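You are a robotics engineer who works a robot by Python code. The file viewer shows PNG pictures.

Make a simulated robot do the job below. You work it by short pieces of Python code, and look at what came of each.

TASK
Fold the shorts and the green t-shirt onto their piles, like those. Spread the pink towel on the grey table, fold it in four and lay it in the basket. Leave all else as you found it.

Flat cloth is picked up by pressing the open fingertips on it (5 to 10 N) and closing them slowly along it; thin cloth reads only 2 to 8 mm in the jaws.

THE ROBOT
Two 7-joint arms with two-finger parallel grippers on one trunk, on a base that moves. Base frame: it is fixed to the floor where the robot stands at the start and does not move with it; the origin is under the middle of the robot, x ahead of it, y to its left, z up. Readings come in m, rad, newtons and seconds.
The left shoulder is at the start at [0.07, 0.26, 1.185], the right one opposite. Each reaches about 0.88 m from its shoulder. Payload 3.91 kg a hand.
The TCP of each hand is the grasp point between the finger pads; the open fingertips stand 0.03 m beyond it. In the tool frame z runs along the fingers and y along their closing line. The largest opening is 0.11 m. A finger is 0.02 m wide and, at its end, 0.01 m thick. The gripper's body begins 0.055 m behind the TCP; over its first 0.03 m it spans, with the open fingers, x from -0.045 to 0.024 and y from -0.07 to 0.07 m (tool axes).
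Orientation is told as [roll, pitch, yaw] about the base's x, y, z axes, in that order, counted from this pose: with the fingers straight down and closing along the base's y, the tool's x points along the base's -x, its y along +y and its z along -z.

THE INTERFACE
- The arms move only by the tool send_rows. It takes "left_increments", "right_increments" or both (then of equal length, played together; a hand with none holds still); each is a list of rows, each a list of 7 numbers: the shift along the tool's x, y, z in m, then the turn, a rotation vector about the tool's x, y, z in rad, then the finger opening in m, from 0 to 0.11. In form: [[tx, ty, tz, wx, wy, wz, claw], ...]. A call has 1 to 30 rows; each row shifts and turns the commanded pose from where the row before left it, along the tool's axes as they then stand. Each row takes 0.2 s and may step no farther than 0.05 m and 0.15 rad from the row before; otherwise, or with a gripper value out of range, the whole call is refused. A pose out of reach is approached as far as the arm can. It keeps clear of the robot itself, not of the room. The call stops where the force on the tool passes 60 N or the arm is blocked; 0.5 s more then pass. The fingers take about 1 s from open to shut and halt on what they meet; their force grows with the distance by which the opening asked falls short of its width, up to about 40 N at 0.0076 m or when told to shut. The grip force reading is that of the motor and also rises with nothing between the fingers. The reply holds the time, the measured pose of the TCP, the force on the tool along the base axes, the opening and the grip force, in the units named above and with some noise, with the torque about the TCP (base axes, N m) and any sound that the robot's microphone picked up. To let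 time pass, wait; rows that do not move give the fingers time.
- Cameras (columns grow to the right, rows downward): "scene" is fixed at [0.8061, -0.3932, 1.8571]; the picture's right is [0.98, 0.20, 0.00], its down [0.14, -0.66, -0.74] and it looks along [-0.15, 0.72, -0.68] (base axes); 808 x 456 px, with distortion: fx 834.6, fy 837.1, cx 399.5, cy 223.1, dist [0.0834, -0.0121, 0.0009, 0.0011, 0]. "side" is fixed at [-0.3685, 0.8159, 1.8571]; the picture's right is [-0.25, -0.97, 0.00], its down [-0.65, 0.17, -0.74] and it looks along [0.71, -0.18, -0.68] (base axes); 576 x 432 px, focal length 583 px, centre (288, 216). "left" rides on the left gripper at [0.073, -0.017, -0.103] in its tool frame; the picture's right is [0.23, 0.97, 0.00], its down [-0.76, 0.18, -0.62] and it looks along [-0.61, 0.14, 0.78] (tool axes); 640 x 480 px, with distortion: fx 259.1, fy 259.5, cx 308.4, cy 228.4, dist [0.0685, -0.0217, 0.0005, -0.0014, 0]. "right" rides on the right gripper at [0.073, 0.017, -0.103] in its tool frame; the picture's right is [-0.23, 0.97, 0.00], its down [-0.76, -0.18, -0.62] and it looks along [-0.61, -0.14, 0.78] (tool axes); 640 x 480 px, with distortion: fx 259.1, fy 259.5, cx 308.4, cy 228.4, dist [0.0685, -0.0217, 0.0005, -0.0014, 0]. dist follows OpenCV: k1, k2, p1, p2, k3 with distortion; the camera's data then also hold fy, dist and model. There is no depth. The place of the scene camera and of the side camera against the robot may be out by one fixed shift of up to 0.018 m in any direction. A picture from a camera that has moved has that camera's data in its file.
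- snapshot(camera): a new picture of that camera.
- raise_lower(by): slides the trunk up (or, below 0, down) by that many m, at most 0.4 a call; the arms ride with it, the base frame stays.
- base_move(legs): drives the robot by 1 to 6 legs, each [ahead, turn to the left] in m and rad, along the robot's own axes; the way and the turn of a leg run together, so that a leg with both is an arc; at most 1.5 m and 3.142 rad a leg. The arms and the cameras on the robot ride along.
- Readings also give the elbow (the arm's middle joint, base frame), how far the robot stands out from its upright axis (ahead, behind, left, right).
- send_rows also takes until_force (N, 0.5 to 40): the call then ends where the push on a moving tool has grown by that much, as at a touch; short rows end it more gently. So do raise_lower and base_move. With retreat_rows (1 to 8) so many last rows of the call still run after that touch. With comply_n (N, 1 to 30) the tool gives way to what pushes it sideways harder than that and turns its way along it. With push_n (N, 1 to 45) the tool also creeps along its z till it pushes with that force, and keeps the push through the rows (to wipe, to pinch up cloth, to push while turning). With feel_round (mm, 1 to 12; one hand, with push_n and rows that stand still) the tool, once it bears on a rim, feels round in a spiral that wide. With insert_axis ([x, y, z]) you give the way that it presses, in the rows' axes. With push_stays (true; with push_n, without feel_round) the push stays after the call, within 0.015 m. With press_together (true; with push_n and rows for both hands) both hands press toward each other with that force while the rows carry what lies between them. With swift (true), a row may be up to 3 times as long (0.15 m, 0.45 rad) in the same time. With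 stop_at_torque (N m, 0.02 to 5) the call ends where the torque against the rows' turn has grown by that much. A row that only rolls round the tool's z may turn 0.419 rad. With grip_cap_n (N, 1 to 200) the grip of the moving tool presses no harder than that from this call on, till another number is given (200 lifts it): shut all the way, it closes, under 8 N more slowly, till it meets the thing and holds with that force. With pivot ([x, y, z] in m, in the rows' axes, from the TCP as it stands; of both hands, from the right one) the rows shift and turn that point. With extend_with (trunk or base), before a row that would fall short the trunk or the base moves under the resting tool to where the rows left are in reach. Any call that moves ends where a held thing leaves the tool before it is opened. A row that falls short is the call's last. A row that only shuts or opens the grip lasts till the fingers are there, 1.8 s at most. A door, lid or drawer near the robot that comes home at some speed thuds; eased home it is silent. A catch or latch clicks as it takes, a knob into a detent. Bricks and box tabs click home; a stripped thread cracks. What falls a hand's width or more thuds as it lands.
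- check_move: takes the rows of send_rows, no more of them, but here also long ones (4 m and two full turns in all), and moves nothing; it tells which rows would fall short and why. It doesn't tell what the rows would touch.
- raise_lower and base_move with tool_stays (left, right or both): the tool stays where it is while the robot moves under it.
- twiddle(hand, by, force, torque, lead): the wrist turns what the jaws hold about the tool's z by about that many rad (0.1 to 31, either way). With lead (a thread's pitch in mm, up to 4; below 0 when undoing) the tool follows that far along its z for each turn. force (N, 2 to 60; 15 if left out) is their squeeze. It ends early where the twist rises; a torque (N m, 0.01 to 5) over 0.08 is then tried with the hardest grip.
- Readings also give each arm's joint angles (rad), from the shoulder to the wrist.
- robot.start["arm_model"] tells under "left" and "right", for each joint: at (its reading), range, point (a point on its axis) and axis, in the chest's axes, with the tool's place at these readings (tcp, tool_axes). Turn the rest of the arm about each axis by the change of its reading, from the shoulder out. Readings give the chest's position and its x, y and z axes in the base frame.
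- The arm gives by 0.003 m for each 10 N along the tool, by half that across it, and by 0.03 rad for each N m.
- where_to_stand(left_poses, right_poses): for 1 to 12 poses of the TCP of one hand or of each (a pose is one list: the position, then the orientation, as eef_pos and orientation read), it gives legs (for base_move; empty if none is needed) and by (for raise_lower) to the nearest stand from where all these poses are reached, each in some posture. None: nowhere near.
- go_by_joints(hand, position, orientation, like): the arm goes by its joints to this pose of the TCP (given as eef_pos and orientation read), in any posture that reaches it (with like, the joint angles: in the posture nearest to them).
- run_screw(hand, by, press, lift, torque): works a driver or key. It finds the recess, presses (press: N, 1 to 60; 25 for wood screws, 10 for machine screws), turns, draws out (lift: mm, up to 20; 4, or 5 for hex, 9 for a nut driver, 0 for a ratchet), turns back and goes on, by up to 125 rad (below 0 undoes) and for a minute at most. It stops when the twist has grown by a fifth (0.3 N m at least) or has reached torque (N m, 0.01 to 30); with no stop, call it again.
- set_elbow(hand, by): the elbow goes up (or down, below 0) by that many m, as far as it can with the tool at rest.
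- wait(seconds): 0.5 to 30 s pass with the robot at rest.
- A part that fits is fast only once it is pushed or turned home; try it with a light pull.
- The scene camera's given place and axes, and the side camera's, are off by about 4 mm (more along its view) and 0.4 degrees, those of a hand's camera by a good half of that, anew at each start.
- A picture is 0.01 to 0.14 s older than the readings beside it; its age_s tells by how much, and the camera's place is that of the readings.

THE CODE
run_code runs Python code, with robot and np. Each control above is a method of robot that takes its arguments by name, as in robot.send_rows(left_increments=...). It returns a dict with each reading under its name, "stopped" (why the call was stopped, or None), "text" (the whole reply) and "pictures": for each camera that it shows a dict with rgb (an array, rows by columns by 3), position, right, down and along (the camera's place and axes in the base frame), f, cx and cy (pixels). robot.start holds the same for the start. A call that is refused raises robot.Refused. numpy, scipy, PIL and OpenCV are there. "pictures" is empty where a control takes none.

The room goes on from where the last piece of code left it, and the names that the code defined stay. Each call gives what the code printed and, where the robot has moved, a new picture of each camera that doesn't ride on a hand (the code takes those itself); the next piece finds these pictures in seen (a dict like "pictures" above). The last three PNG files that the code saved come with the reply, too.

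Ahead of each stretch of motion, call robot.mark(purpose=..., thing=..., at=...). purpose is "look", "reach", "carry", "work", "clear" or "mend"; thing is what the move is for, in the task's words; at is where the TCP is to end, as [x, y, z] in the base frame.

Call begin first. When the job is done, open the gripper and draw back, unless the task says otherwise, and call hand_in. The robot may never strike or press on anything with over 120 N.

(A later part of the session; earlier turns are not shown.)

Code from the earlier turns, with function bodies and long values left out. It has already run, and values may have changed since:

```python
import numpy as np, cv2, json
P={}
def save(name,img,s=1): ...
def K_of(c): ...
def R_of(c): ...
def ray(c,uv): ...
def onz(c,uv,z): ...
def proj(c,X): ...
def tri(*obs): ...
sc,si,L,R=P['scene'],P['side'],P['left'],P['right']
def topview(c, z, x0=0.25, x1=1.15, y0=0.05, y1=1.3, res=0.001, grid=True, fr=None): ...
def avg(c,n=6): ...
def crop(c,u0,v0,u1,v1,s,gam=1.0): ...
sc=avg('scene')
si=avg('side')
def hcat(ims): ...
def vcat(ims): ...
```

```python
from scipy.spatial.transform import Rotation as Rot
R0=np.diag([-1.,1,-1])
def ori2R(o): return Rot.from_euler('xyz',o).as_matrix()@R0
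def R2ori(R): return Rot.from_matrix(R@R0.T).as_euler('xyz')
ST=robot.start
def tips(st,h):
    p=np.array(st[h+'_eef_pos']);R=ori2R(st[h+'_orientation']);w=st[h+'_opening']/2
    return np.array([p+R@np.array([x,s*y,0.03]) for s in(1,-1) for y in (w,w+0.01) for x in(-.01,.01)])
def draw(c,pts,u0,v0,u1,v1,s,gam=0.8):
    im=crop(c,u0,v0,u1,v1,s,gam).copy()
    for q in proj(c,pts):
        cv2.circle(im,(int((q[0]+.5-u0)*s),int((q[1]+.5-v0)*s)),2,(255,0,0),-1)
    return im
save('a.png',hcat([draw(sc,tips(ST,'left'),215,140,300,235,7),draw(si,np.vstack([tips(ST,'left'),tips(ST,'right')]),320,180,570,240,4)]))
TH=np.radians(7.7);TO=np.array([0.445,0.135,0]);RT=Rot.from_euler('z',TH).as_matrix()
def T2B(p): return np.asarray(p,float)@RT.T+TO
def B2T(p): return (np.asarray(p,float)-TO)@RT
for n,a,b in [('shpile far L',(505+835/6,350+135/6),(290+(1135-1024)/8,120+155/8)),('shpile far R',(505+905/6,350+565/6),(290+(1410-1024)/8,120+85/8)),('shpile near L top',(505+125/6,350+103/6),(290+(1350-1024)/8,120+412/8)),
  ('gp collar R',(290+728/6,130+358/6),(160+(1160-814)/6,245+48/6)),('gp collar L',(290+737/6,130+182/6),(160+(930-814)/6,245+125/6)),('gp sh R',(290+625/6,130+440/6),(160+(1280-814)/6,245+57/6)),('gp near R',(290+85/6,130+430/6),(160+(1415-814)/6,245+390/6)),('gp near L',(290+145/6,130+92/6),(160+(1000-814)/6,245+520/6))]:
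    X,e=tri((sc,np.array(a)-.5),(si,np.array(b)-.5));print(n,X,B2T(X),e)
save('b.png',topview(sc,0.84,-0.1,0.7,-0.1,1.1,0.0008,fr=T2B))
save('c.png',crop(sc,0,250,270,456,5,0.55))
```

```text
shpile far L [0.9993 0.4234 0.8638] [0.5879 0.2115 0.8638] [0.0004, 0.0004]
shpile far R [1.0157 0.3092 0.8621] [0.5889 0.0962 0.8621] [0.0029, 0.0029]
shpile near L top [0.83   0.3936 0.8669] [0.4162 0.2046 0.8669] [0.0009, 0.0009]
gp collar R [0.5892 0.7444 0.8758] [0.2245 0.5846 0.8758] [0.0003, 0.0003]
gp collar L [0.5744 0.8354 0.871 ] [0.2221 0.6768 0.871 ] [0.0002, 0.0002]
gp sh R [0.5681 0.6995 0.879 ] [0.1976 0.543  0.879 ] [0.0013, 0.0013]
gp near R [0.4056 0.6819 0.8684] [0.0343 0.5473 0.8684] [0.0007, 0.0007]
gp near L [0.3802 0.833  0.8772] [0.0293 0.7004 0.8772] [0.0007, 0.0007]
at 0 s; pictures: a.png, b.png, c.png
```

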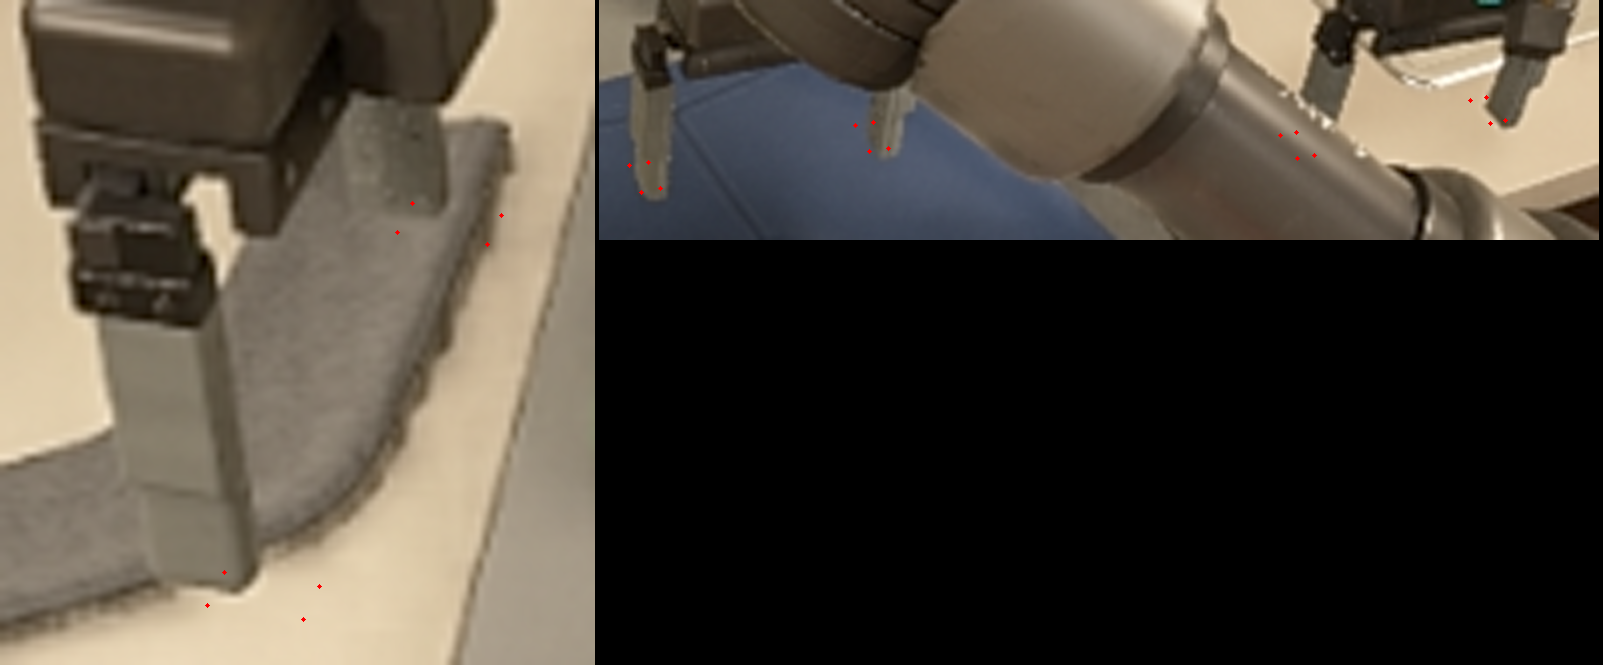

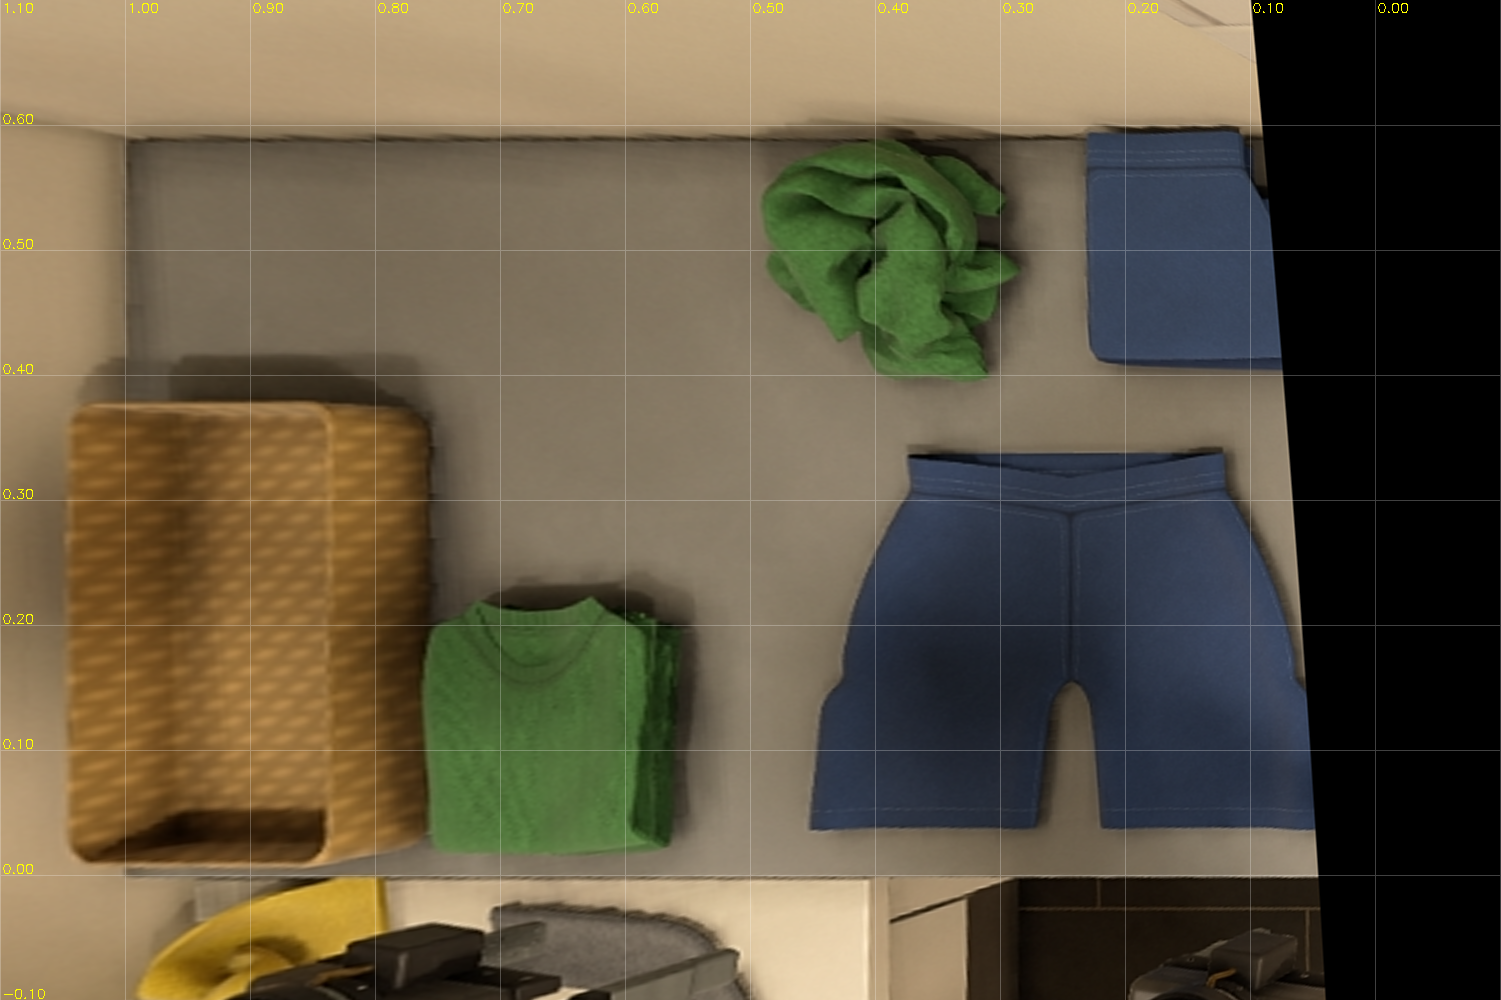

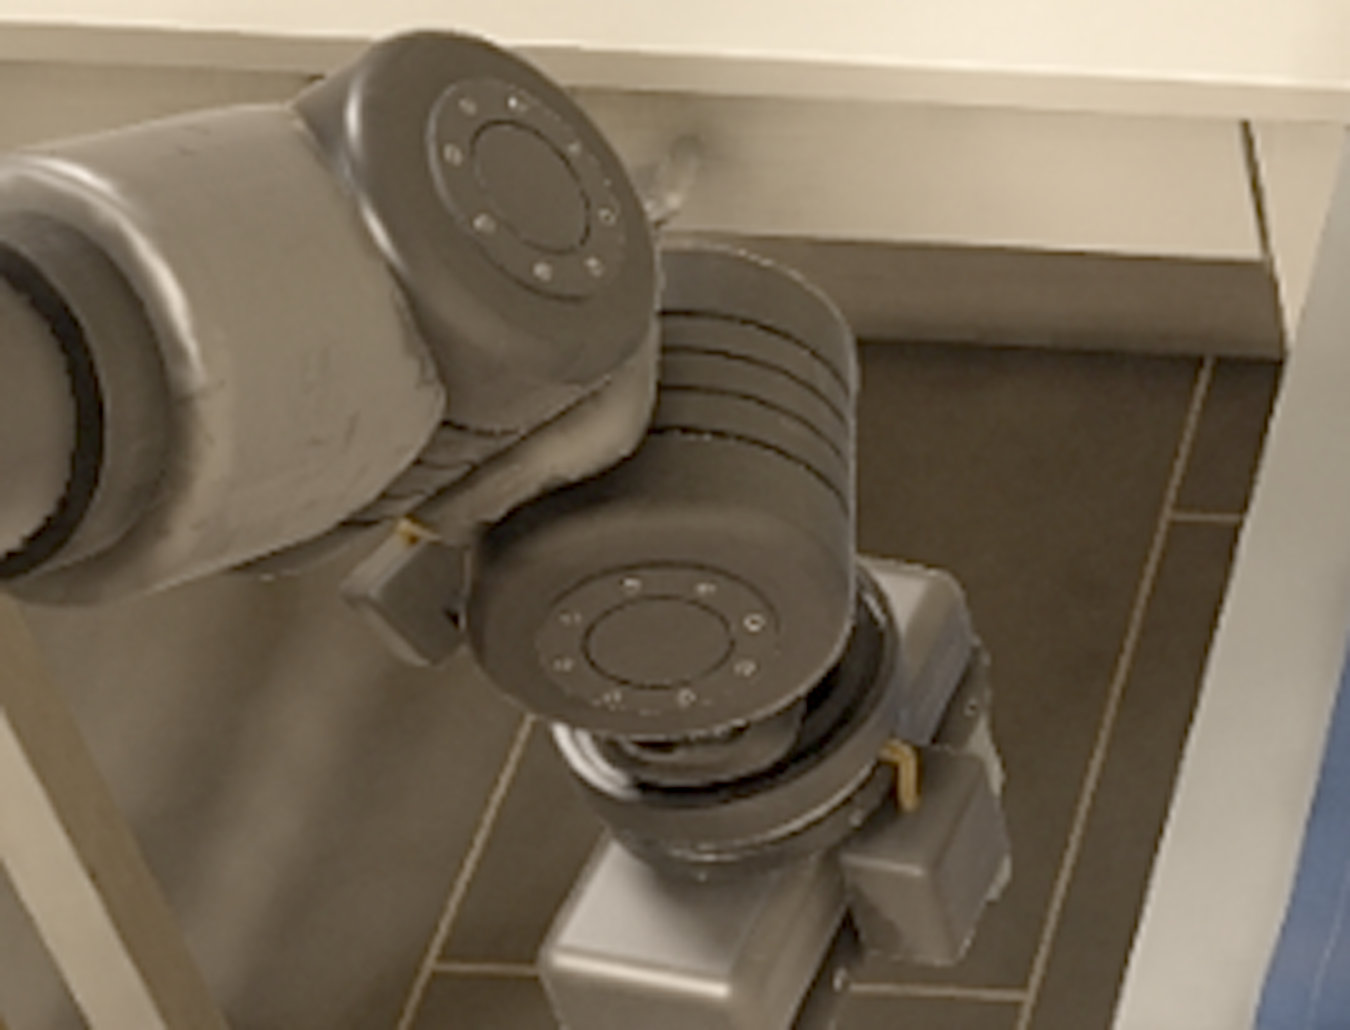

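```python
from scipy.optimize import least_squares
def adj(c,dp,dr):
    c=dict(c);Rr=Rot.from_rotvec(dr).as_matrix()
    c['position']=np.array(c['position'])+dp
    for k in('right','down','along'): c[k]=Rr@np.array(c[k])
    return c
RAW={'scene':sc,'side':si}
def tipc(st,h,s,x,y):
    p=np.array(st[h+'_eef_pos']);R=ori2R(st[h+'_orientation']);w=st[h+'_opening']/2
    return p+R@np.array([x,s*(w+y),0.03])
KN=[] # known points: cam, X, uv
def kn(cn,X,d): KN.append((cn,X,proj(RAW[cn],X)[0]+np.array(d)))
kn('scene',tipc(ST,'left',-1,0,.01),(-8,-3.9));kn('scene',tipc(ST,'left',1,0,0),(-6.6,-4))
kn('side',tipc(ST,'left',1,.01,.005),(1.6,1.6));kn('side',tipc(ST,'left',-1,.01,.005),(2.4,1.6));kn('side',tipc(ST,'right',-1,.01,.005),(3.1,1.0))
h=lambda a:np.array(a)/1.6-.2
TIE=[{'scene':(590.5,86.5),'side':(24,212)},
{'scene':(298,249.5),'side':(305,298),'L':h((624,202))},
{'scene':(281,329),'side':(374,277),'L':h((406,181))},
{'scene':(273.5,356.5),'side':(396,270),'L':h((337,171))},
{'side':(458,250),'L':h((90,145)),'R':h((673,218))},
{'scene':(352.5,347),'side':(363,241),'L':h((387,303)),'R':h((1003,266))},
{'scene':(290+728/6-.5,130+358/6-.5),'side':(160+(1160-814)/6-.5,245+48/6-.5)},
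{'scene':(505+835/6-.5,350+135/6-.5),'side':(290+(1135-1024)/8-.5,120+155/8-.5)}]
def cams_of(x):
    return {'scene':adj(RAW['scene'],x[0:3]+x[3:6],x[6:9]),'side':adj(RAW['side'],x[0:3]+x[9:12],x[12:15]),'L':adj(L,x[15:18],x[18:21]),'R':adj(R,x[21:24],x[24:27])}
sig=np.array([.01]*3+[.003]*3+[.005]*3+[.003]*3+[.005]*3+([.0015]*3+[.003]*3)*2)
def res(x):
    C=cams_of(x);r=list(x/sig)
    for cn,X,uv in KN: r+=list((proj(C[cn],X)[0]-uv)/0.7)
    for t in TIE:
        X,_=tri(*[(C[k],v) for k,v in t.items()])
        for k,v in t.items(): r+=list((proj(C[k],X)[0]-np.array(v))/1.0)
    return np.array(r)
s=least_squares(res,np.zeros(27),x_scale=sig);CAL=s.x;print(CAL.reshape(-1,3),s.cost);C=cams_of(CAL)
for t in TIE: print(tri(*[(C[k],v) for k,v in t.items()]))
def fix(c,name):
    x=CAL
    return adj(c,x[0:3]+x[3:6],x[6:9]) if name=='scene' else adj(c,x[0:3]+x[9:12],x[12:15])
sc,si=C['scene'],C['side']
for z in(0.6,0.8,1.0,1.2): print(z,onz(sc,(0,390),z),onz(sc,(33,455),z),onz(sc,(45,455),z))
print([onz(sc,p,0.832) for p in[(590.5,86.5),(634,352),(271,270),(226,455),(319,80)]])
print([onz(si,p,0.832) for p in[(24,212),(480,259),(47,403)]])
print('white',tri((si,(314,331)),(C['L'],h((629,111)))),[onz(sc,p,0.79) for p in[(271,267),(0,254)]],[onz(si,p,0.79) for p in[(314,331),(366,431)]])
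```

```text
[[ 0.0081 -0.0002 -0.0035]
 [ 0.0006 -0.     -0.0002]
 [-0.0009 -0.0018 -0.0006]
 [ 0.0001 -0.     -0.0001]
 [ 0.0001 -0.0002  0.0011]
 [-0.0002  0.0002 -0.0004]
 [ 0.0011  0.0003 -0.0007]
 [-0.0005  0.0004  0.0002]
 [ 0.0007  0.0004  0.0008]] 5.256639792614813
(array([0.9084, 1.2098, 0.8297]), [0.0002, 0.0002])
(array([0.4364, 0.576 , 0.8459]), [0.0003, 0.0004, 0.0001])
(array([0.4611, 0.4032, 0.8424]), [0.0005, 0.0014, 0.0016])
(array([0.4667, 0.3488, 0.8441]), [0.0002, 0.0006, 0.0007])
(array([0.4915, 0.1786, 0.8454]), [0.0011, 0.001, 0.0003])
(array([0.5781, 0.3919, 0.8416]), [0.0009, 0.0023, 0.0022, 0.0002])
(array([0.6002, 0.745 , 0.8695]), [0.0001, 0.0001])
(array([1.0108, 0.4237, 0.8581]), [0.0001, 0.0001])
0.6 [-0.0717  0.3611  0.6   ] [0.0541 0.2524 0.6   ] [0.0735 0.2561 0.6   ]
0.8 [0.0697 0.2407 0.8   ] [0.1755 0.1494 0.8   ] [0.1918 0.1525 0.8   ]
1.0 [0.2112 0.1204 1.    ] [0.2969 0.0463 1.    ] [0.3101 0.0488 1.    ]
1.2 [ 0.3527 -0.      1.2   ] [ 0.4183 -0.0567  1.2   ] [ 0.4284 -0.0548  1.2   ]
[array([0.9081, 1.2059, 0.832 ]), array([1.0021, 0.4808, 0.832 ]), array([0.4006, 0.5322, 0.832 ]), array([0.4521, 0.1827, 0.832 ]), array([0.3214, 1.1105, 0.832 ])]
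[array([0.9057, 1.2091, 0.832 ]), array([0.461 , 0.1335, 0.832 ]), array([0.3189, 1.1225, 0.832 ])]
white (array([0.3822, 0.5689, 0.7935]), [0.0006, 0.0006]) [array([0.3812, 0.5774, 0.79  ]), array([-0.0976,  0.5118,  0.79  ])] [array([0.3852, 0.5685, 0.79  ]), array([0.135 , 0.5362, 0.79  ])]
at 0 s; pictures: none, as the robot has not moved
```

```python
TH=np.radians(7.8);TO=np.array([0.458,0.135,0]);RT=Rot.from_euler('z',TH).as_matrix()
save('a.png',crop(sc,0,40,330,180,4.5,0.8))
save('b.png',crop(si,0,330,400,432,4,0.8))
print([B2T(onz(sc,p,0.79)) for p in[(15,77),(0,90),(0,254),(271,267)]],B2T([0,0,0]))
```

```text
[array([-0.7003,  1.0041,  0.79  ]), array([-0.7117,  0.9505,  0.79  ]), array([-0.4993,  0.4487,  0.79  ]), array([-0.016 ,  0.4487,  0.79  ])] [-0.4721 -0.0716  0.    ]
at 0 s; pictures: a.png, b.png
```

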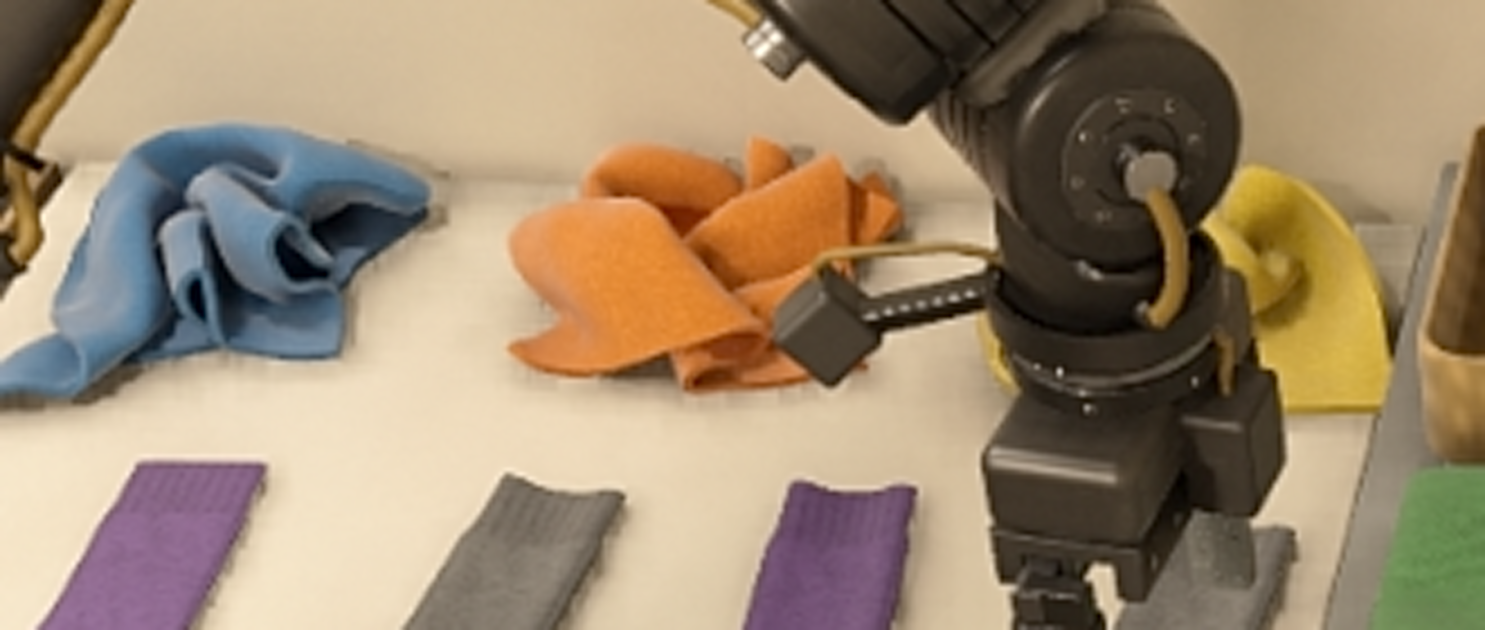

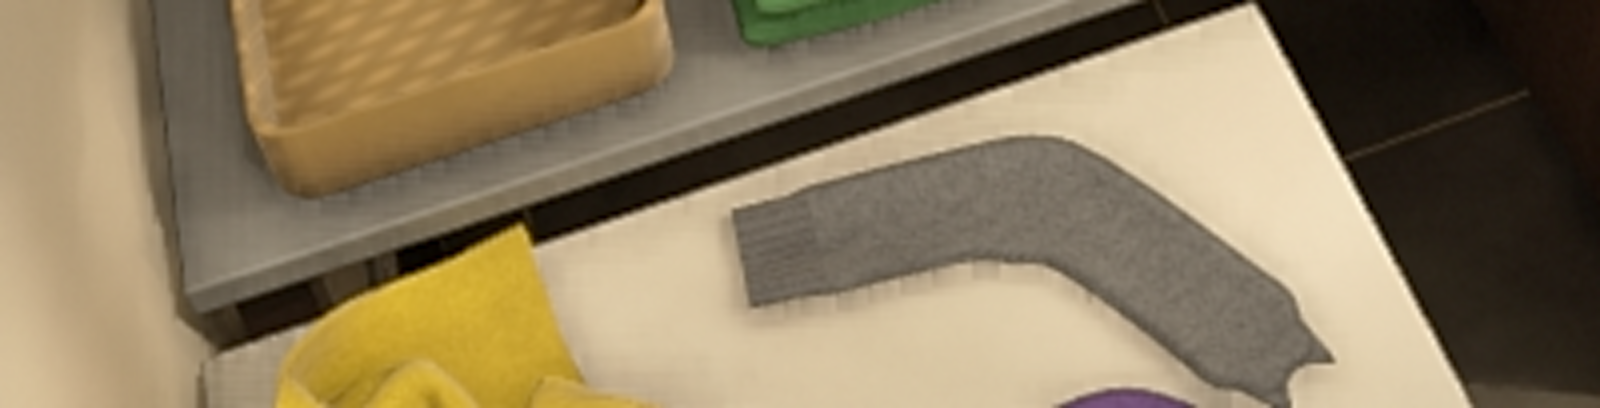

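```python
AM=robot.start['arm_model']
def fk(h,q,full=False):
    m=AM[h];Rm=np.eye(3);t=np.zeros(3);pts=[];axs=[]
    for i in range(7):
        p=np.array(m['point'][i]);a=np.array(m['axis'][i]);a=a/np.linalg.norm(a)
        pts.append(Rm@p+t);axs.append(Rm@a)
        Ri=Rot.from_rotvec(a*(q[i]-m['at'][i])).as_matrix()
        t=t+Rm@(p-Ri@p);Rm=Rm@Ri
    p=Rm@np.array(m['tcp'])+t;Rt=Rm@np.array(m['tool_axes']).T
    return (p,Rt,np.array(pts),np.array(axs)) if full else (p,Rt)
def ik(h,p,Rg,q0,it=60):
    lo,hi=np.array(AM[h]['range']).T;lo=lo+.03;hi=hi-.03;q=np.array(q0,float)
    for i in range(it):
        pp,Rt,pts,axs=fk(h,q,True)
        e=np.r_[p-pp,0.3*Rot.from_matrix(Rg@Rt.T).as_rotvec()]
        if np.linalg.norm(e)<3e-4:break
        J=np.vstack([np.cross(axs,pp-pts).T,0.3*axs.T])
        free=np.ones(7,bool)
        for k in range(3):
            Jf=J*free;dq=Jf.T@np.linalg.solve(Jf@Jf.T+1e-3*np.eye(6),e)
            bad=((q<=lo)&(dq<0))|((q>=hi)&(dq>0))
            if not bad.any():break
            free&=~bad
        q=np.clip(q+dq*min(1,0.3/ (np.abs(dq).max()+1e-9)),lo,hi)
    return q,np.linalg.norm(e)
def RTool(yaw=0,tilt=0,az=0):
    # table-frame degrees: yaw of hand, then fingers leaned by tilt toward azimuth az
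    a=np.radians(az);ax=np.array([np.sin(a),-np.cos(a),0])
    return RT@Rot.from_rotvec(ax*np.radians(tilt)).as_matrix()@Rot.from_euler('z',yaw,degrees=True).as_matrix()@R0
print(RTool(0,30,0)[:,2])
def pose(uvz,Rg): return list(T2B(uvz))+list(R2ori(Rg))
Lp=[pose((0.31,0.35,0.86),RTool(0)),pose((0.31,0.14,0.88),RTool(0))]
Rp=[pose((0.06,0.42,0.86),RTool(0)),pose((0.06,0.06,0.88),RTool(0)),pose((0.56,0.16,0.9),RTool(0,40,0))]
r=robot.where_to_stand(left_poses=Lp,right_poses=Rp);print(r['text'])
for h in('left','right'):
    p,Rt,pts,axs=fk(h,AM[h]['at'],True);print(np.linalg.norm(np.diff(pts,axis=0),axis=1))
import inspect;print([a for a in dir(robot) if not a.startswith('_')])
```

```text
[ 0.4954  0.0679 -0.866 ]
legs: None
by: None
[0.0723 0.1135 0.2667 0.2341 0.0775 0.055 ]
[0.0724 0.1135 0.2667 0.2341 0.0776 0.055 ]
['Refused', 'start']
at 0 s; pictures: scene, side
```

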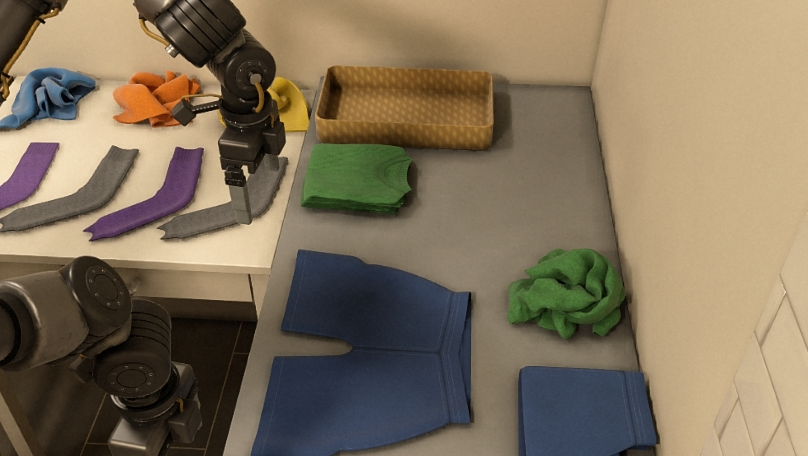

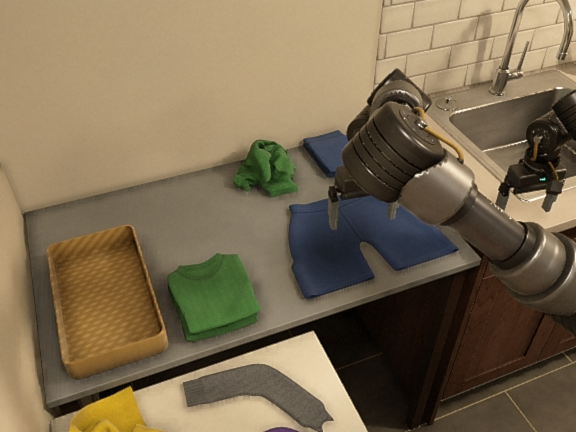

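```python
def endstand(legs,st):
    x,y,a=st['robot x, y, heading']
    for d,t in legs:
        if abs(t)<1e-6: x+=d*np.cos(a);y+=d*np.sin(a)
        else: x+=d/t*(np.sin(a+t)-np.sin(a));y+=-d/t*(np.cos(a+t)-np.cos(a));a+=t
    return B2T([x,y,0])[:2].round(3),round(float(np.degrees(a-TH)),1)
def wts(Lp=None,Rp=None):
    kw={}
    if Lp:kw['left_poses']=Lp
    if Rp:kw['right_poses']=Rp
    r=robot.where_to_stand(**kw)
    return (None if r['legs'] is None else endstand(r['legs'],ST)),r['by'],r['legs']
print(wts(Lp,Rp[:2]))
print(wts(Lp,None));print(wts(None,Rp[:2]));print(wts(None,Rp[2:]))
for u in(0.3,0.4,0.45,0.5,0.56):
    print(u,'R',wts(None,[pose((u,0.16,0.9),RTool(0))]),'L',wts([pose((u,0.4,0.9),RTool(0))],None))
print(wts([pose((0.2,0.88,0.95),RTool(0))],None))
```

```text
(None, None, None)
((array([-0.316, -0.017]), -8.0), 0.0, [[0.0, 0.464], [0.1677, 0.0], [0.0, -0.464]])
((array([-0.359,  0.216]), 6.9), -0.1, [[0.0, 1.326], [0.3092, 0.0], [0.0, -1.065]])
((array([-0.306,  0.057]), 52.0), 0.0, [[0.0, 0.785], [0.2121, 0.0], [0.0, 0.262]])
0.3 R ((array([-0.306,  0.057]), 21.9), 0.0, [[0.0, 0.785], [0.2121, 0.0], [0.0, -0.262]]) L ((array([-0.316, -0.017]), -8.0), 0.0, [[0.0, 0.464], [0.1677, 0.0], [0.0, -0.464]])
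0.4 R ((array([-0.285,  0.206]), 22.0), 0.0, [[0.0, 1.107], [0.3354, 0.0], [0.0, -0.583]]) L ((array([-0.306,  0.057]), -23.0), -0.1, [[0.0, 0.785], [0.2121, 0.0], [0.0, -1.047]])
0.45 R ((array([-0.306,  0.057]), 52.0), 0.0, [[0.0, 0.785], [0.2121, 0.0], [0.0, 0.262]]) L ((array([-0.295,  0.132]), -38.0), 0.0, [[0.0, 0.983], [0.2704, 0.0], [0.0, -1.506]])
0.5 R ((array([-0.285,  0.206]), 52.0), 0.0, [[0.0, 1.107], [0.3354, 0.0], [0.0, -0.059]]) L ((array([-0.285,  0.206]), -38.0), -0.1, [[0.0, 1.107], [0.3354, 0.0], [0.0, -1.63]])
0.56 R ((array([-0.285,  0.206]), 52.0), -0.1, [[0.0, 1.107], [0.3354, 0.0], [0.0, -0.059]]) L ((array([-0.285,  0.206]), -68.0), -0.1, [[0.0, 1.107], [0.3354, 0.0], [0.0, -2.154]])
((array([-0.285,  0.206]), -8.0), 0.0, [[0.0, 1.107], [0.3354, 0.0], [0.0, -1.107]])
at 0 s; pictures: scene, side
```

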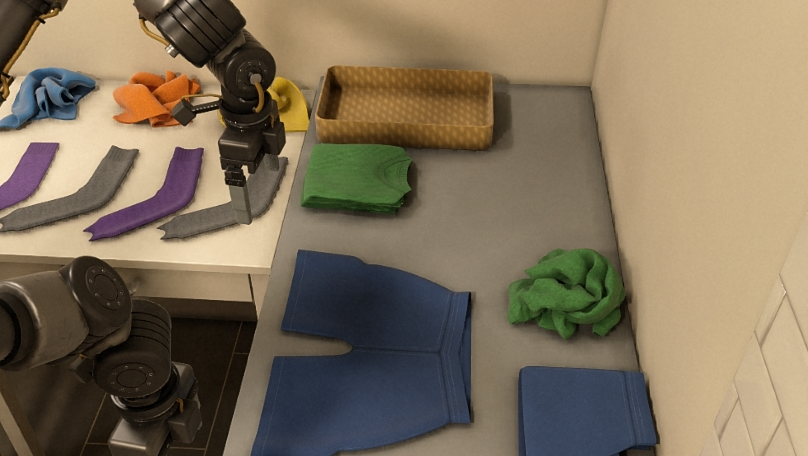

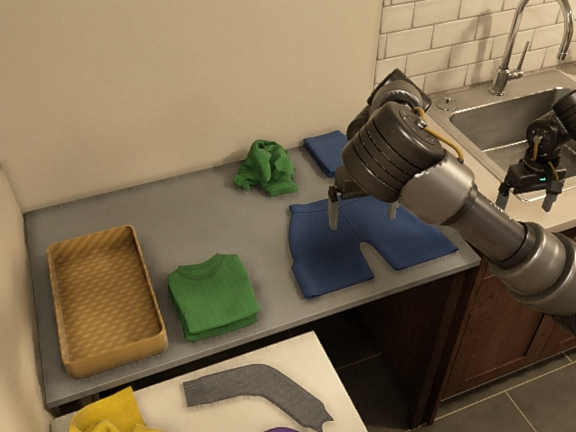

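```python
for uv in[(0.6,0.16),(0.64,0.16),(0.68,0.2),(0.72,0.2),(0.3,0.9),(0.2,1.0),(0.1,1.05),(-0.3,1.05),(-0.3,1.1),(-0.3,1.15),(-0.3,1.2),(0.5,0.7),(0.55,0.75),(0.55,-0.3),(0.6,-0.3),(0.65,-0.3)]:
    print(uv,'R',wts(None,[pose((*uv,1.0),RTool(0))])[:2],'L',wts([pose((*uv,1.0),RTool(0))],None)[:2])
```

```text
(0.6, 0.16) R ((array([-0.285,  0.206]), 52.0), 0.0) L ((array([-0.295,  0.132]), -68.0), 0.0)
(0.64, 0.16) R (None, None) L (None, None)
(0.68, 0.2) R (None, None) L (None, None)
(0.72, 0.2) R (None, None) L (None, None)
(0.3, 0.9) R (None, None) L ((array([-0.285,  0.206]), -23.0), 0.0)
(0.2, 1.0) R (None, None) L (None, None)
(0.1, 1.05) R (None, None) L ((array([-0.349,  0.291]), 7.0), 0.0)
(-0.3, 1.05) R (None, None) L ((array([-0.349,  0.291]), 7.0), 0.0)
(-0.3, 1.1) R (None, None) L ((array([-0.349,  0.291]), 7.0), 0.0)
(-0.3, 1.15) R (None, None) L ((array([-0.349,  0.291]), 7.0), 0.0)
(-0.3, 1.2) R (None, None) L ((array([-0.349,  0.291]), 7.0), 0.0)
(0.5, 0.7) R (None, None) L (None, None)
(0.55, 0.75) R (None, None) L (None, None)
(0.55, -0.3) R ((array([-0.327, -0.091]), 52.0), 0.0) L ((array([-0.305, -0.473]), -68.0), 0.0)
(0.6, -0.3) R (None, None) L (None, None)
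(0.65, -0.3) R (None, None) L (None, None)
at 0 s; pictures: scene, side
```

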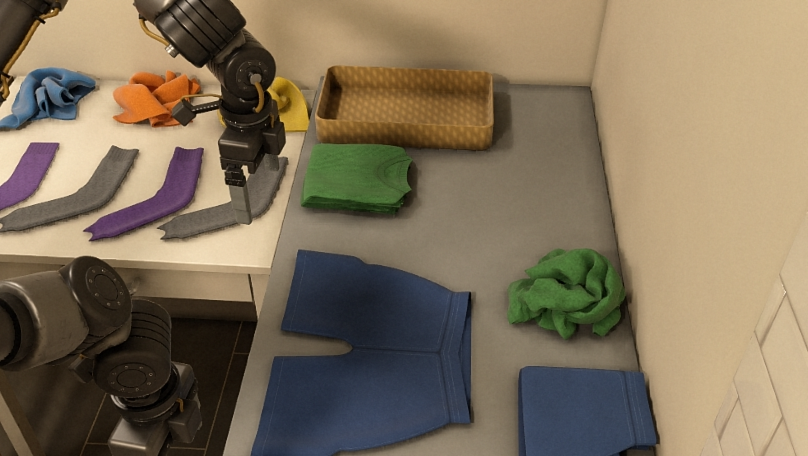

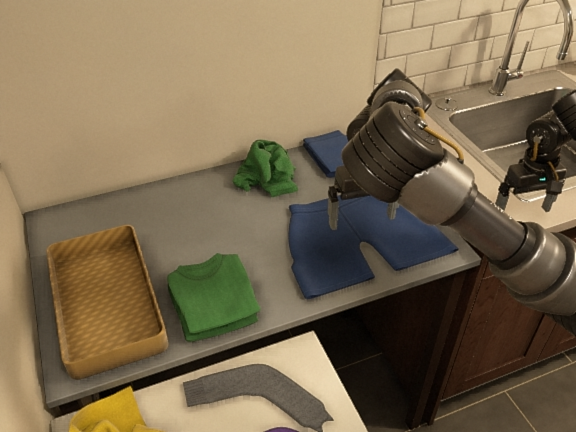

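```python
Lc,Rc=C['L'],C['R']
print('white leg foot',[B2T(onz(Lc,np.array(p)/1.6,0)) for p in[(556,30),(555,52)]],'at z .6',[B2T(onz(Lc,np.array(p)/1.6,0.62)) for p in[(644,36),(632,84)]])
print('grey leg foot',[B2T(onz(si,np.array(p)/2.5,0)) for p in[(1018,1062),(1035,1072),(1082,1060)]],[B2T(onz(Lc,np.array(p)/1.6,0)) for p in[(368,55),(335,45)]],[B2T(onz(Rc,np.array(p)/1.6,0)) for p in[(512,80),(550,72)]])
print('cabinet',[B2T(onz(si,np.array(p)/2.5,0.1)) for p in[(1100,997),(1440,860)]])
for z in(0.7,0.72,0.74):print('knob',B2T(onz(sc,(133,291),z)))
print('counter',tri((Rc,np.array((565,155))/1.6),(si,(1100/2.5,1))) if 0 else '',[B2T(onz(Rc,np.array(p)/1.6,0.9)) for p in[(570,168),(0,390)]])
save('a.png',crop(si,380,200,576,432,5,0.55))
```

```text
white leg foot [array([-0.0624,  0.4632,  0.    ]), array([-0.0254,  0.4681,  0.    ])] at z .6 [array([-0.0642,  0.4853,  0.62  ]), array([-0.0229,  0.4855,  0.62  ])]
grey leg foot [array([0.0385, 0.046 , 0.    ]), array([0.0174, 0.0321, 0.    ]), array([ 0.0086, -0.036 ,  0.    ])] [array([0.0214, 0.0479, 0.    ]), array([ 0.0117, -0.023 ,  0.    ])] [array([ 0.0118, -0.0274,  0.    ]), array([0.0281, 0.0535, 0.    ])]
cabinet [array([ 0.037 , -0.0622,  0.1   ]), array([ 0.0403, -0.6354,  0.1   ])]
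knob [-0.2846  0.4564  0.7   ]
knob [-0.2747  0.4386  0.72  ]
knob [-0.2649  0.4208  0.74  ]
counter  [array([-0.0273, -0.0179,  0.9   ]), array([-0.0243, -0.3946,  0.9   ])]
at 0 s; pictures: a.png
```

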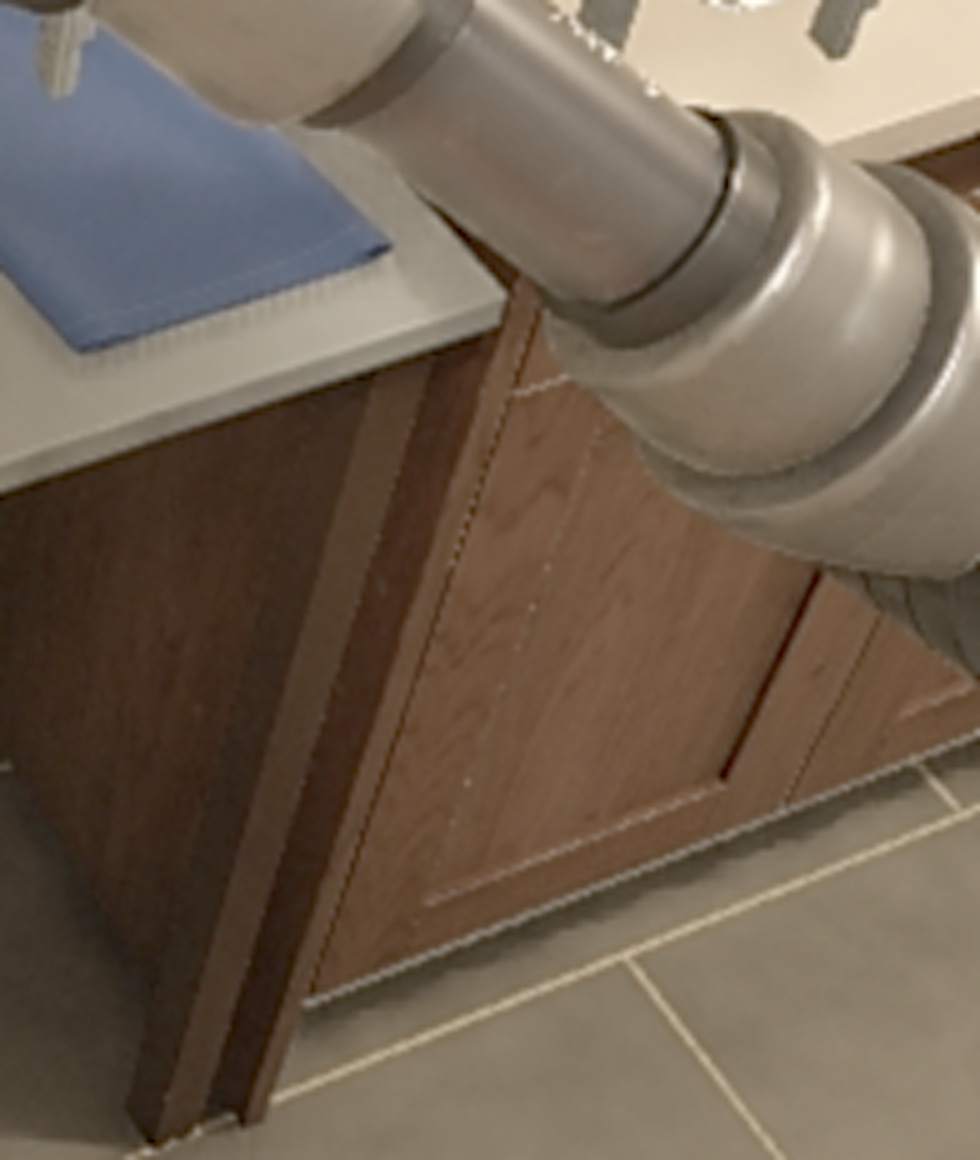

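```python
from scipy.interpolate import PchipInterpolator, CubicSpline
from scipy.spatial.transform import Slerp
S={'st':robot.start}
def upd(r):
    if 'left_eef_pos' in r: S['st']=r
    return r
def cur(h):
    st=S['st'];return np.array(st[h+'_eef_pos']),ori2R(st[h+'_orientation']),st[h+'_opening']
def tipT(h):
    p,Rg,o=cur(h);return B2T(p+0.03*Rg[:,2])
def W(tip,Rg,o):   # waypoint by fingertip place in table axes
    return (T2B(tip)-0.03*Rg[:,2],Rg,o)
CL={'left':0.11,'right':0.11}
def rep(r=None):
    r=r or S['st']
    print('t',r['time'],'stopped',r['stopped'],'base',B2T(list(r['robot x, y, heading'][:2])+[0])[:2],round(np.degrees(r['robot x, y, heading'][2]-TH),1),'chest z',r['chest position'][2])
    for h in('left','right'):
        print(' ',h,'tip',tipT(h),'ori',np.degrees(Rot.from_matrix(RT.T@cur(h)[1]@R0.T).as_euler('xyz')).round(1),'F',r[h+'_ft_force'],'open',r[h+'_opening'],'grip',r[h+'_grip_force'],'elb',B2T(r[h+'_elbow']).round(2),'q',np.round(r[h+'_joint angles'],2))
    for l in r['text'].split('\n'):
        if not l.startswith(('time','left_','right_','trunk','robot x','stands','chest')) and l.strip(): print('  #',l)
def dense(start,wps,N=400,lin=False,knots=None):
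    P_=np.array([start[0]]+[w[0] for w in wps]);Rs=Rot.from_matrix([start[1]]+[w[1] for w in wps]);O=np.array([start[2]]+[w[2] for w in wps])
    s=np.linspace(0,1,N)*knots[-1]
    pos=(np.array([np.interp(s,knots,P_[:,i]) for i in range(3)]).T if lin or len(P_)<3 else PchipInterpolator(knots,P_)(s))
    return pos,Slerp(knots,Rs)(np.clip(s,0,knots[-1])),np.interp(s,knots,O)
def mkrows(paths,v=0.04,w=0.13,lin=False,ease=True,n=None,starts=None):
    hs=list(paths);starts=starts or {h:(cur(h)[0],cur(h)[1],CL[h]) for h in hs}
    m=len(paths[hs[0]]);seg=np.zeros(m)
    for h in hs:
        a=[starts[h]]+list(paths[h]);assert len(a)==m+1
        for i in range(m):
            seg[i]=max(seg[i],np.linalg.norm(a[i+1][0]-a[i][0])/v,Rot.from_matrix(a[i][1].T@a[i+1][1]).magnitude()/w,abs(a[i+1][2]-a[i][2])/0.03,1e-3)
    knots=np.r_[0,np.cumsum(seg)];N=1200
    D={h:dense(starts[h],paths[h],N,lin,knots) for h in hs}
    c=np.zeros(N-1)
    for h in hs:
        c=np.maximum(c,np.maximum(np.linalg.norm(np.diff(D[h][0],axis=0),axis=1)/v,(D[h][1][:-1].inv()*D[h][1][1:]).magnitude()/w));c=np.maximum(c,np.abs(np.diff(D[h][2]))/0.03)
    c=np.r_[0,np.cumsum(c+1e-9)];tot=c[-1]
    if n is None: n=int(np.ceil(tot+(1.2 if ease and tot>2 else 0)))
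    wt=np.ones(n)
    if ease and n>3: wt[0]=wt[-1]=0.45
    idx=np.searchsorted(c,np.cumsum(wt)/wt.sum()*tot-1e-9).clip(0,N-1)
    out={}
    for h in hs:
        p,Rg=starts[h][:2];rows=[]
        for i in idx:
            pn,Rn=D[h][0][i],D[h][1][i].as_matrix()
            rows.append([float(x) for x in list(Rg.T@(pn-p))+list(Rot.from_matrix(Rg.T@Rn).as_rotvec())+[np.clip(D[h][2][i],0,0.11)]]);p,Rg=pn,Rn
        out[h]=rows
    return out
def send(rows,quiet=False,**kw):
    n=len(next(iter(rows.values())))
    k=int(np.ceil(n/30));sz=int(np.ceil(n/k))
    for i in range(0,n,sz):
        r=upd(robot.send_rows(**{h+'_increments':rows[h][i:i+sz] for h in rows},**kw))
        for h in rows: CL[h]=rows[h][i:i+sz][-1][6]
        if r['stopped']:break
    if not quiet: rep(r)
    return r
def chk(rows):
    n=len(next(iter(rows.values())));k=int(np.ceil(n/30));rr={}
    for h in rows:
        o=[]
        for i in range(0,n,k):
            t=np.zeros(3);Rm=np.eye(3)
            for x in rows[h][i:i+k]: t=t+Rm@np.array(x[:3]);Rm=Rm@Rot.from_rotvec(x[3:6]).as_matrix()
            o.append([float(a) for a in list(t)+list(Rot.from_matrix(Rm).as_rotvec())+[x[6]]])
        rr[h+'_increments']=o
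    r=robot.check_move(**rr);print('check(%d rows,/%d):'%(n,k),r['text']);return r
def mark(purpose,thing,tip): robot.mark(purpose=purpose,thing=thing,at=[float(x) for x in T2B(tip)+[0,0,0.03]])
def snap(c,n=1):
    p=avg(c,n)
    return fix(p,c) if c in('scene','side') else p
def legs_to(uv,hd):
    x,y,a=S['st']['robot x, y, heading'];g=T2B([*uv,0]);d=g[:2]-[x,y];b=np.arctan2(d[1],d[0]);wr=lambda t:float((t+np.pi)%(2*np.pi)-np.pi)
    return [[0.0,wr(b-a)],[float(np.linalg.norm(d)),0.0],[0.0,wr(np.radians(hd)+TH-b)]]
lg=legs_to((-0.275,0.20),20);print(lg)
mark('reach','shorts',(0.32,0.35,0.83))
r=upd(robot.base_move(legs=lg));rep()
Lc=snap('left',3);Rc=snap('right',3);save('a.png',hcat([Lc['rgb'],Rc['rgb']]),1.25)
```

```text
[[0.0, 1.073279244790153], [0.3363475677735844, 0.0], [0.0, -0.5840777127357297]]
t 6.9 stopped None base [-0.2669  0.1948] 19.6 chest z 1.1846
  left tip [-0.0221  0.7779  1.0638] ori [ 0.   0.  19.6] F [-0.1, -0.3, 0.0] open 0.11 grip 0.1 elb [-0.27  0.77  1.41] q [-0.4   2.28  0.39  1.96 -1.19  0.54  2.35]
  right tip [0.1303 0.415  0.9764] ori [ 0.   0.1 19.6] F [0.0, -0.3, 0.3] open 0.11 grip 0.2 elb [0.12 0.19 1.39] q [ 2.23 -0.27 -2.17  1.65 -0.73  0.58 -2.74]
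at 7 s; pictures: scene, side, a.png
```

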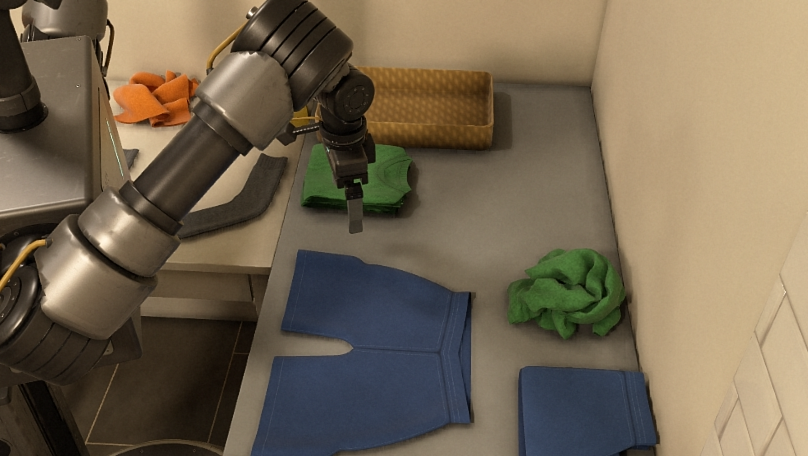

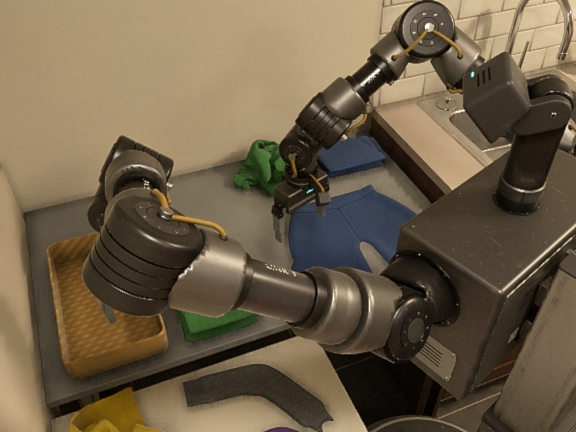

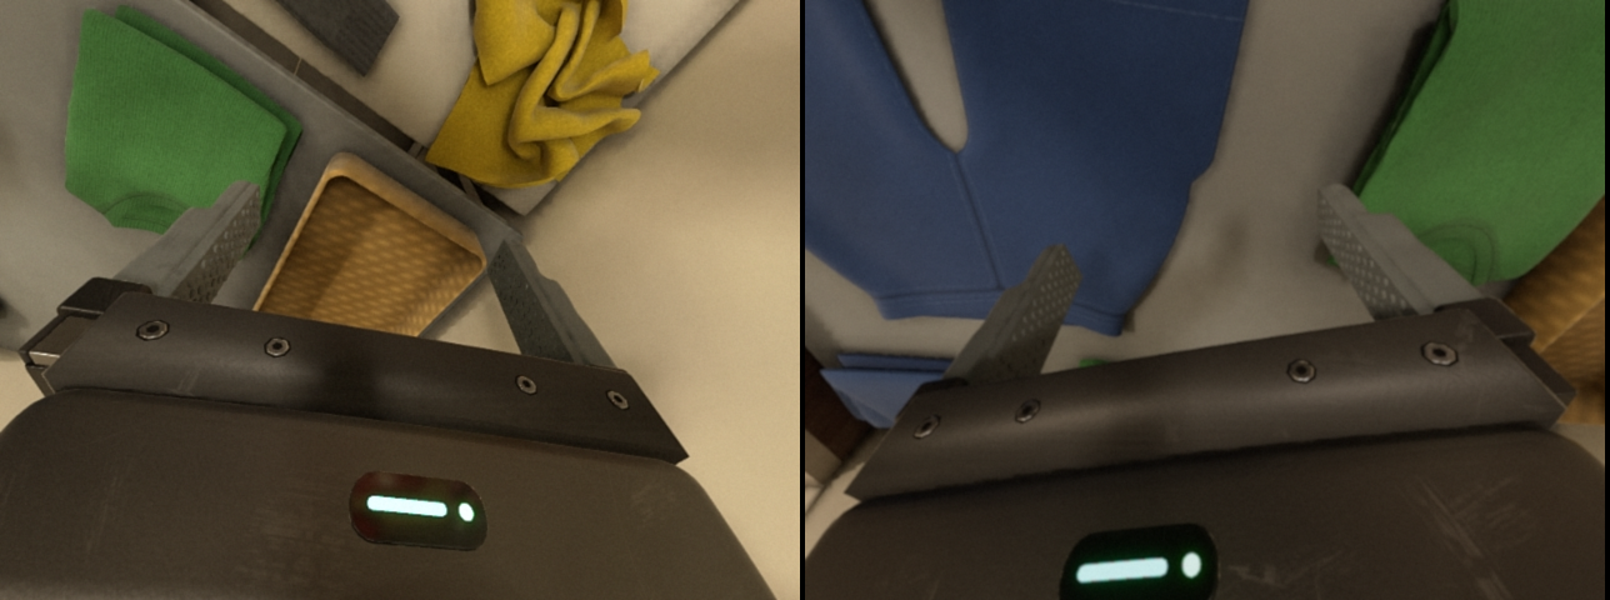

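```python
sc=snap('scene',4);si=snap('side',4)
ZT=0.83
def tv(c,z,u0=-0.05,u1=0.62,v0=-0.05,v1=0.75,res=0.001,grid=0.05,gam=0.8):
    im=topview(c,z,u0,u1,v0,v1,res,grid,fr=T2B);return ((im/255.)**gam*255).astype(np.uint8)
save('a.png',hcat([tv(sc,0.842,v1=0.55,res=.0008),tv(Rc,0.842,v1=0.55,res=.0008)]))
save('b.png',tv(si,0.858,0.3,0.65,-0.05,0.3,res=.0005))
for n,p in[('waistL',(470.5,292)),('waistR',(470,422)),('hemL',(298,249.5)),('hemLi',(281,329)),('hemRi',(273.5,356.5)),('crotch',(352.5,347))]: print(n,B2T(onz(sc,p,0.843)))
print(B2T([0.4915,0.1786,0.8454]))
```

```text
waistL [0.335  0.3644 0.843 ]
waistR [0.3355 0.1162 0.843 ]
hemL [0.0375 0.4426 0.843 ]
hemLi [0.0392 0.2653 0.843 ]
hemRi [0.0373 0.2112 0.843 ]
crotch [0.1548 0.2374 0.843 ]
[0.0391 0.0387 0.8454]
at 7 s; pictures: a.png, b.png
```

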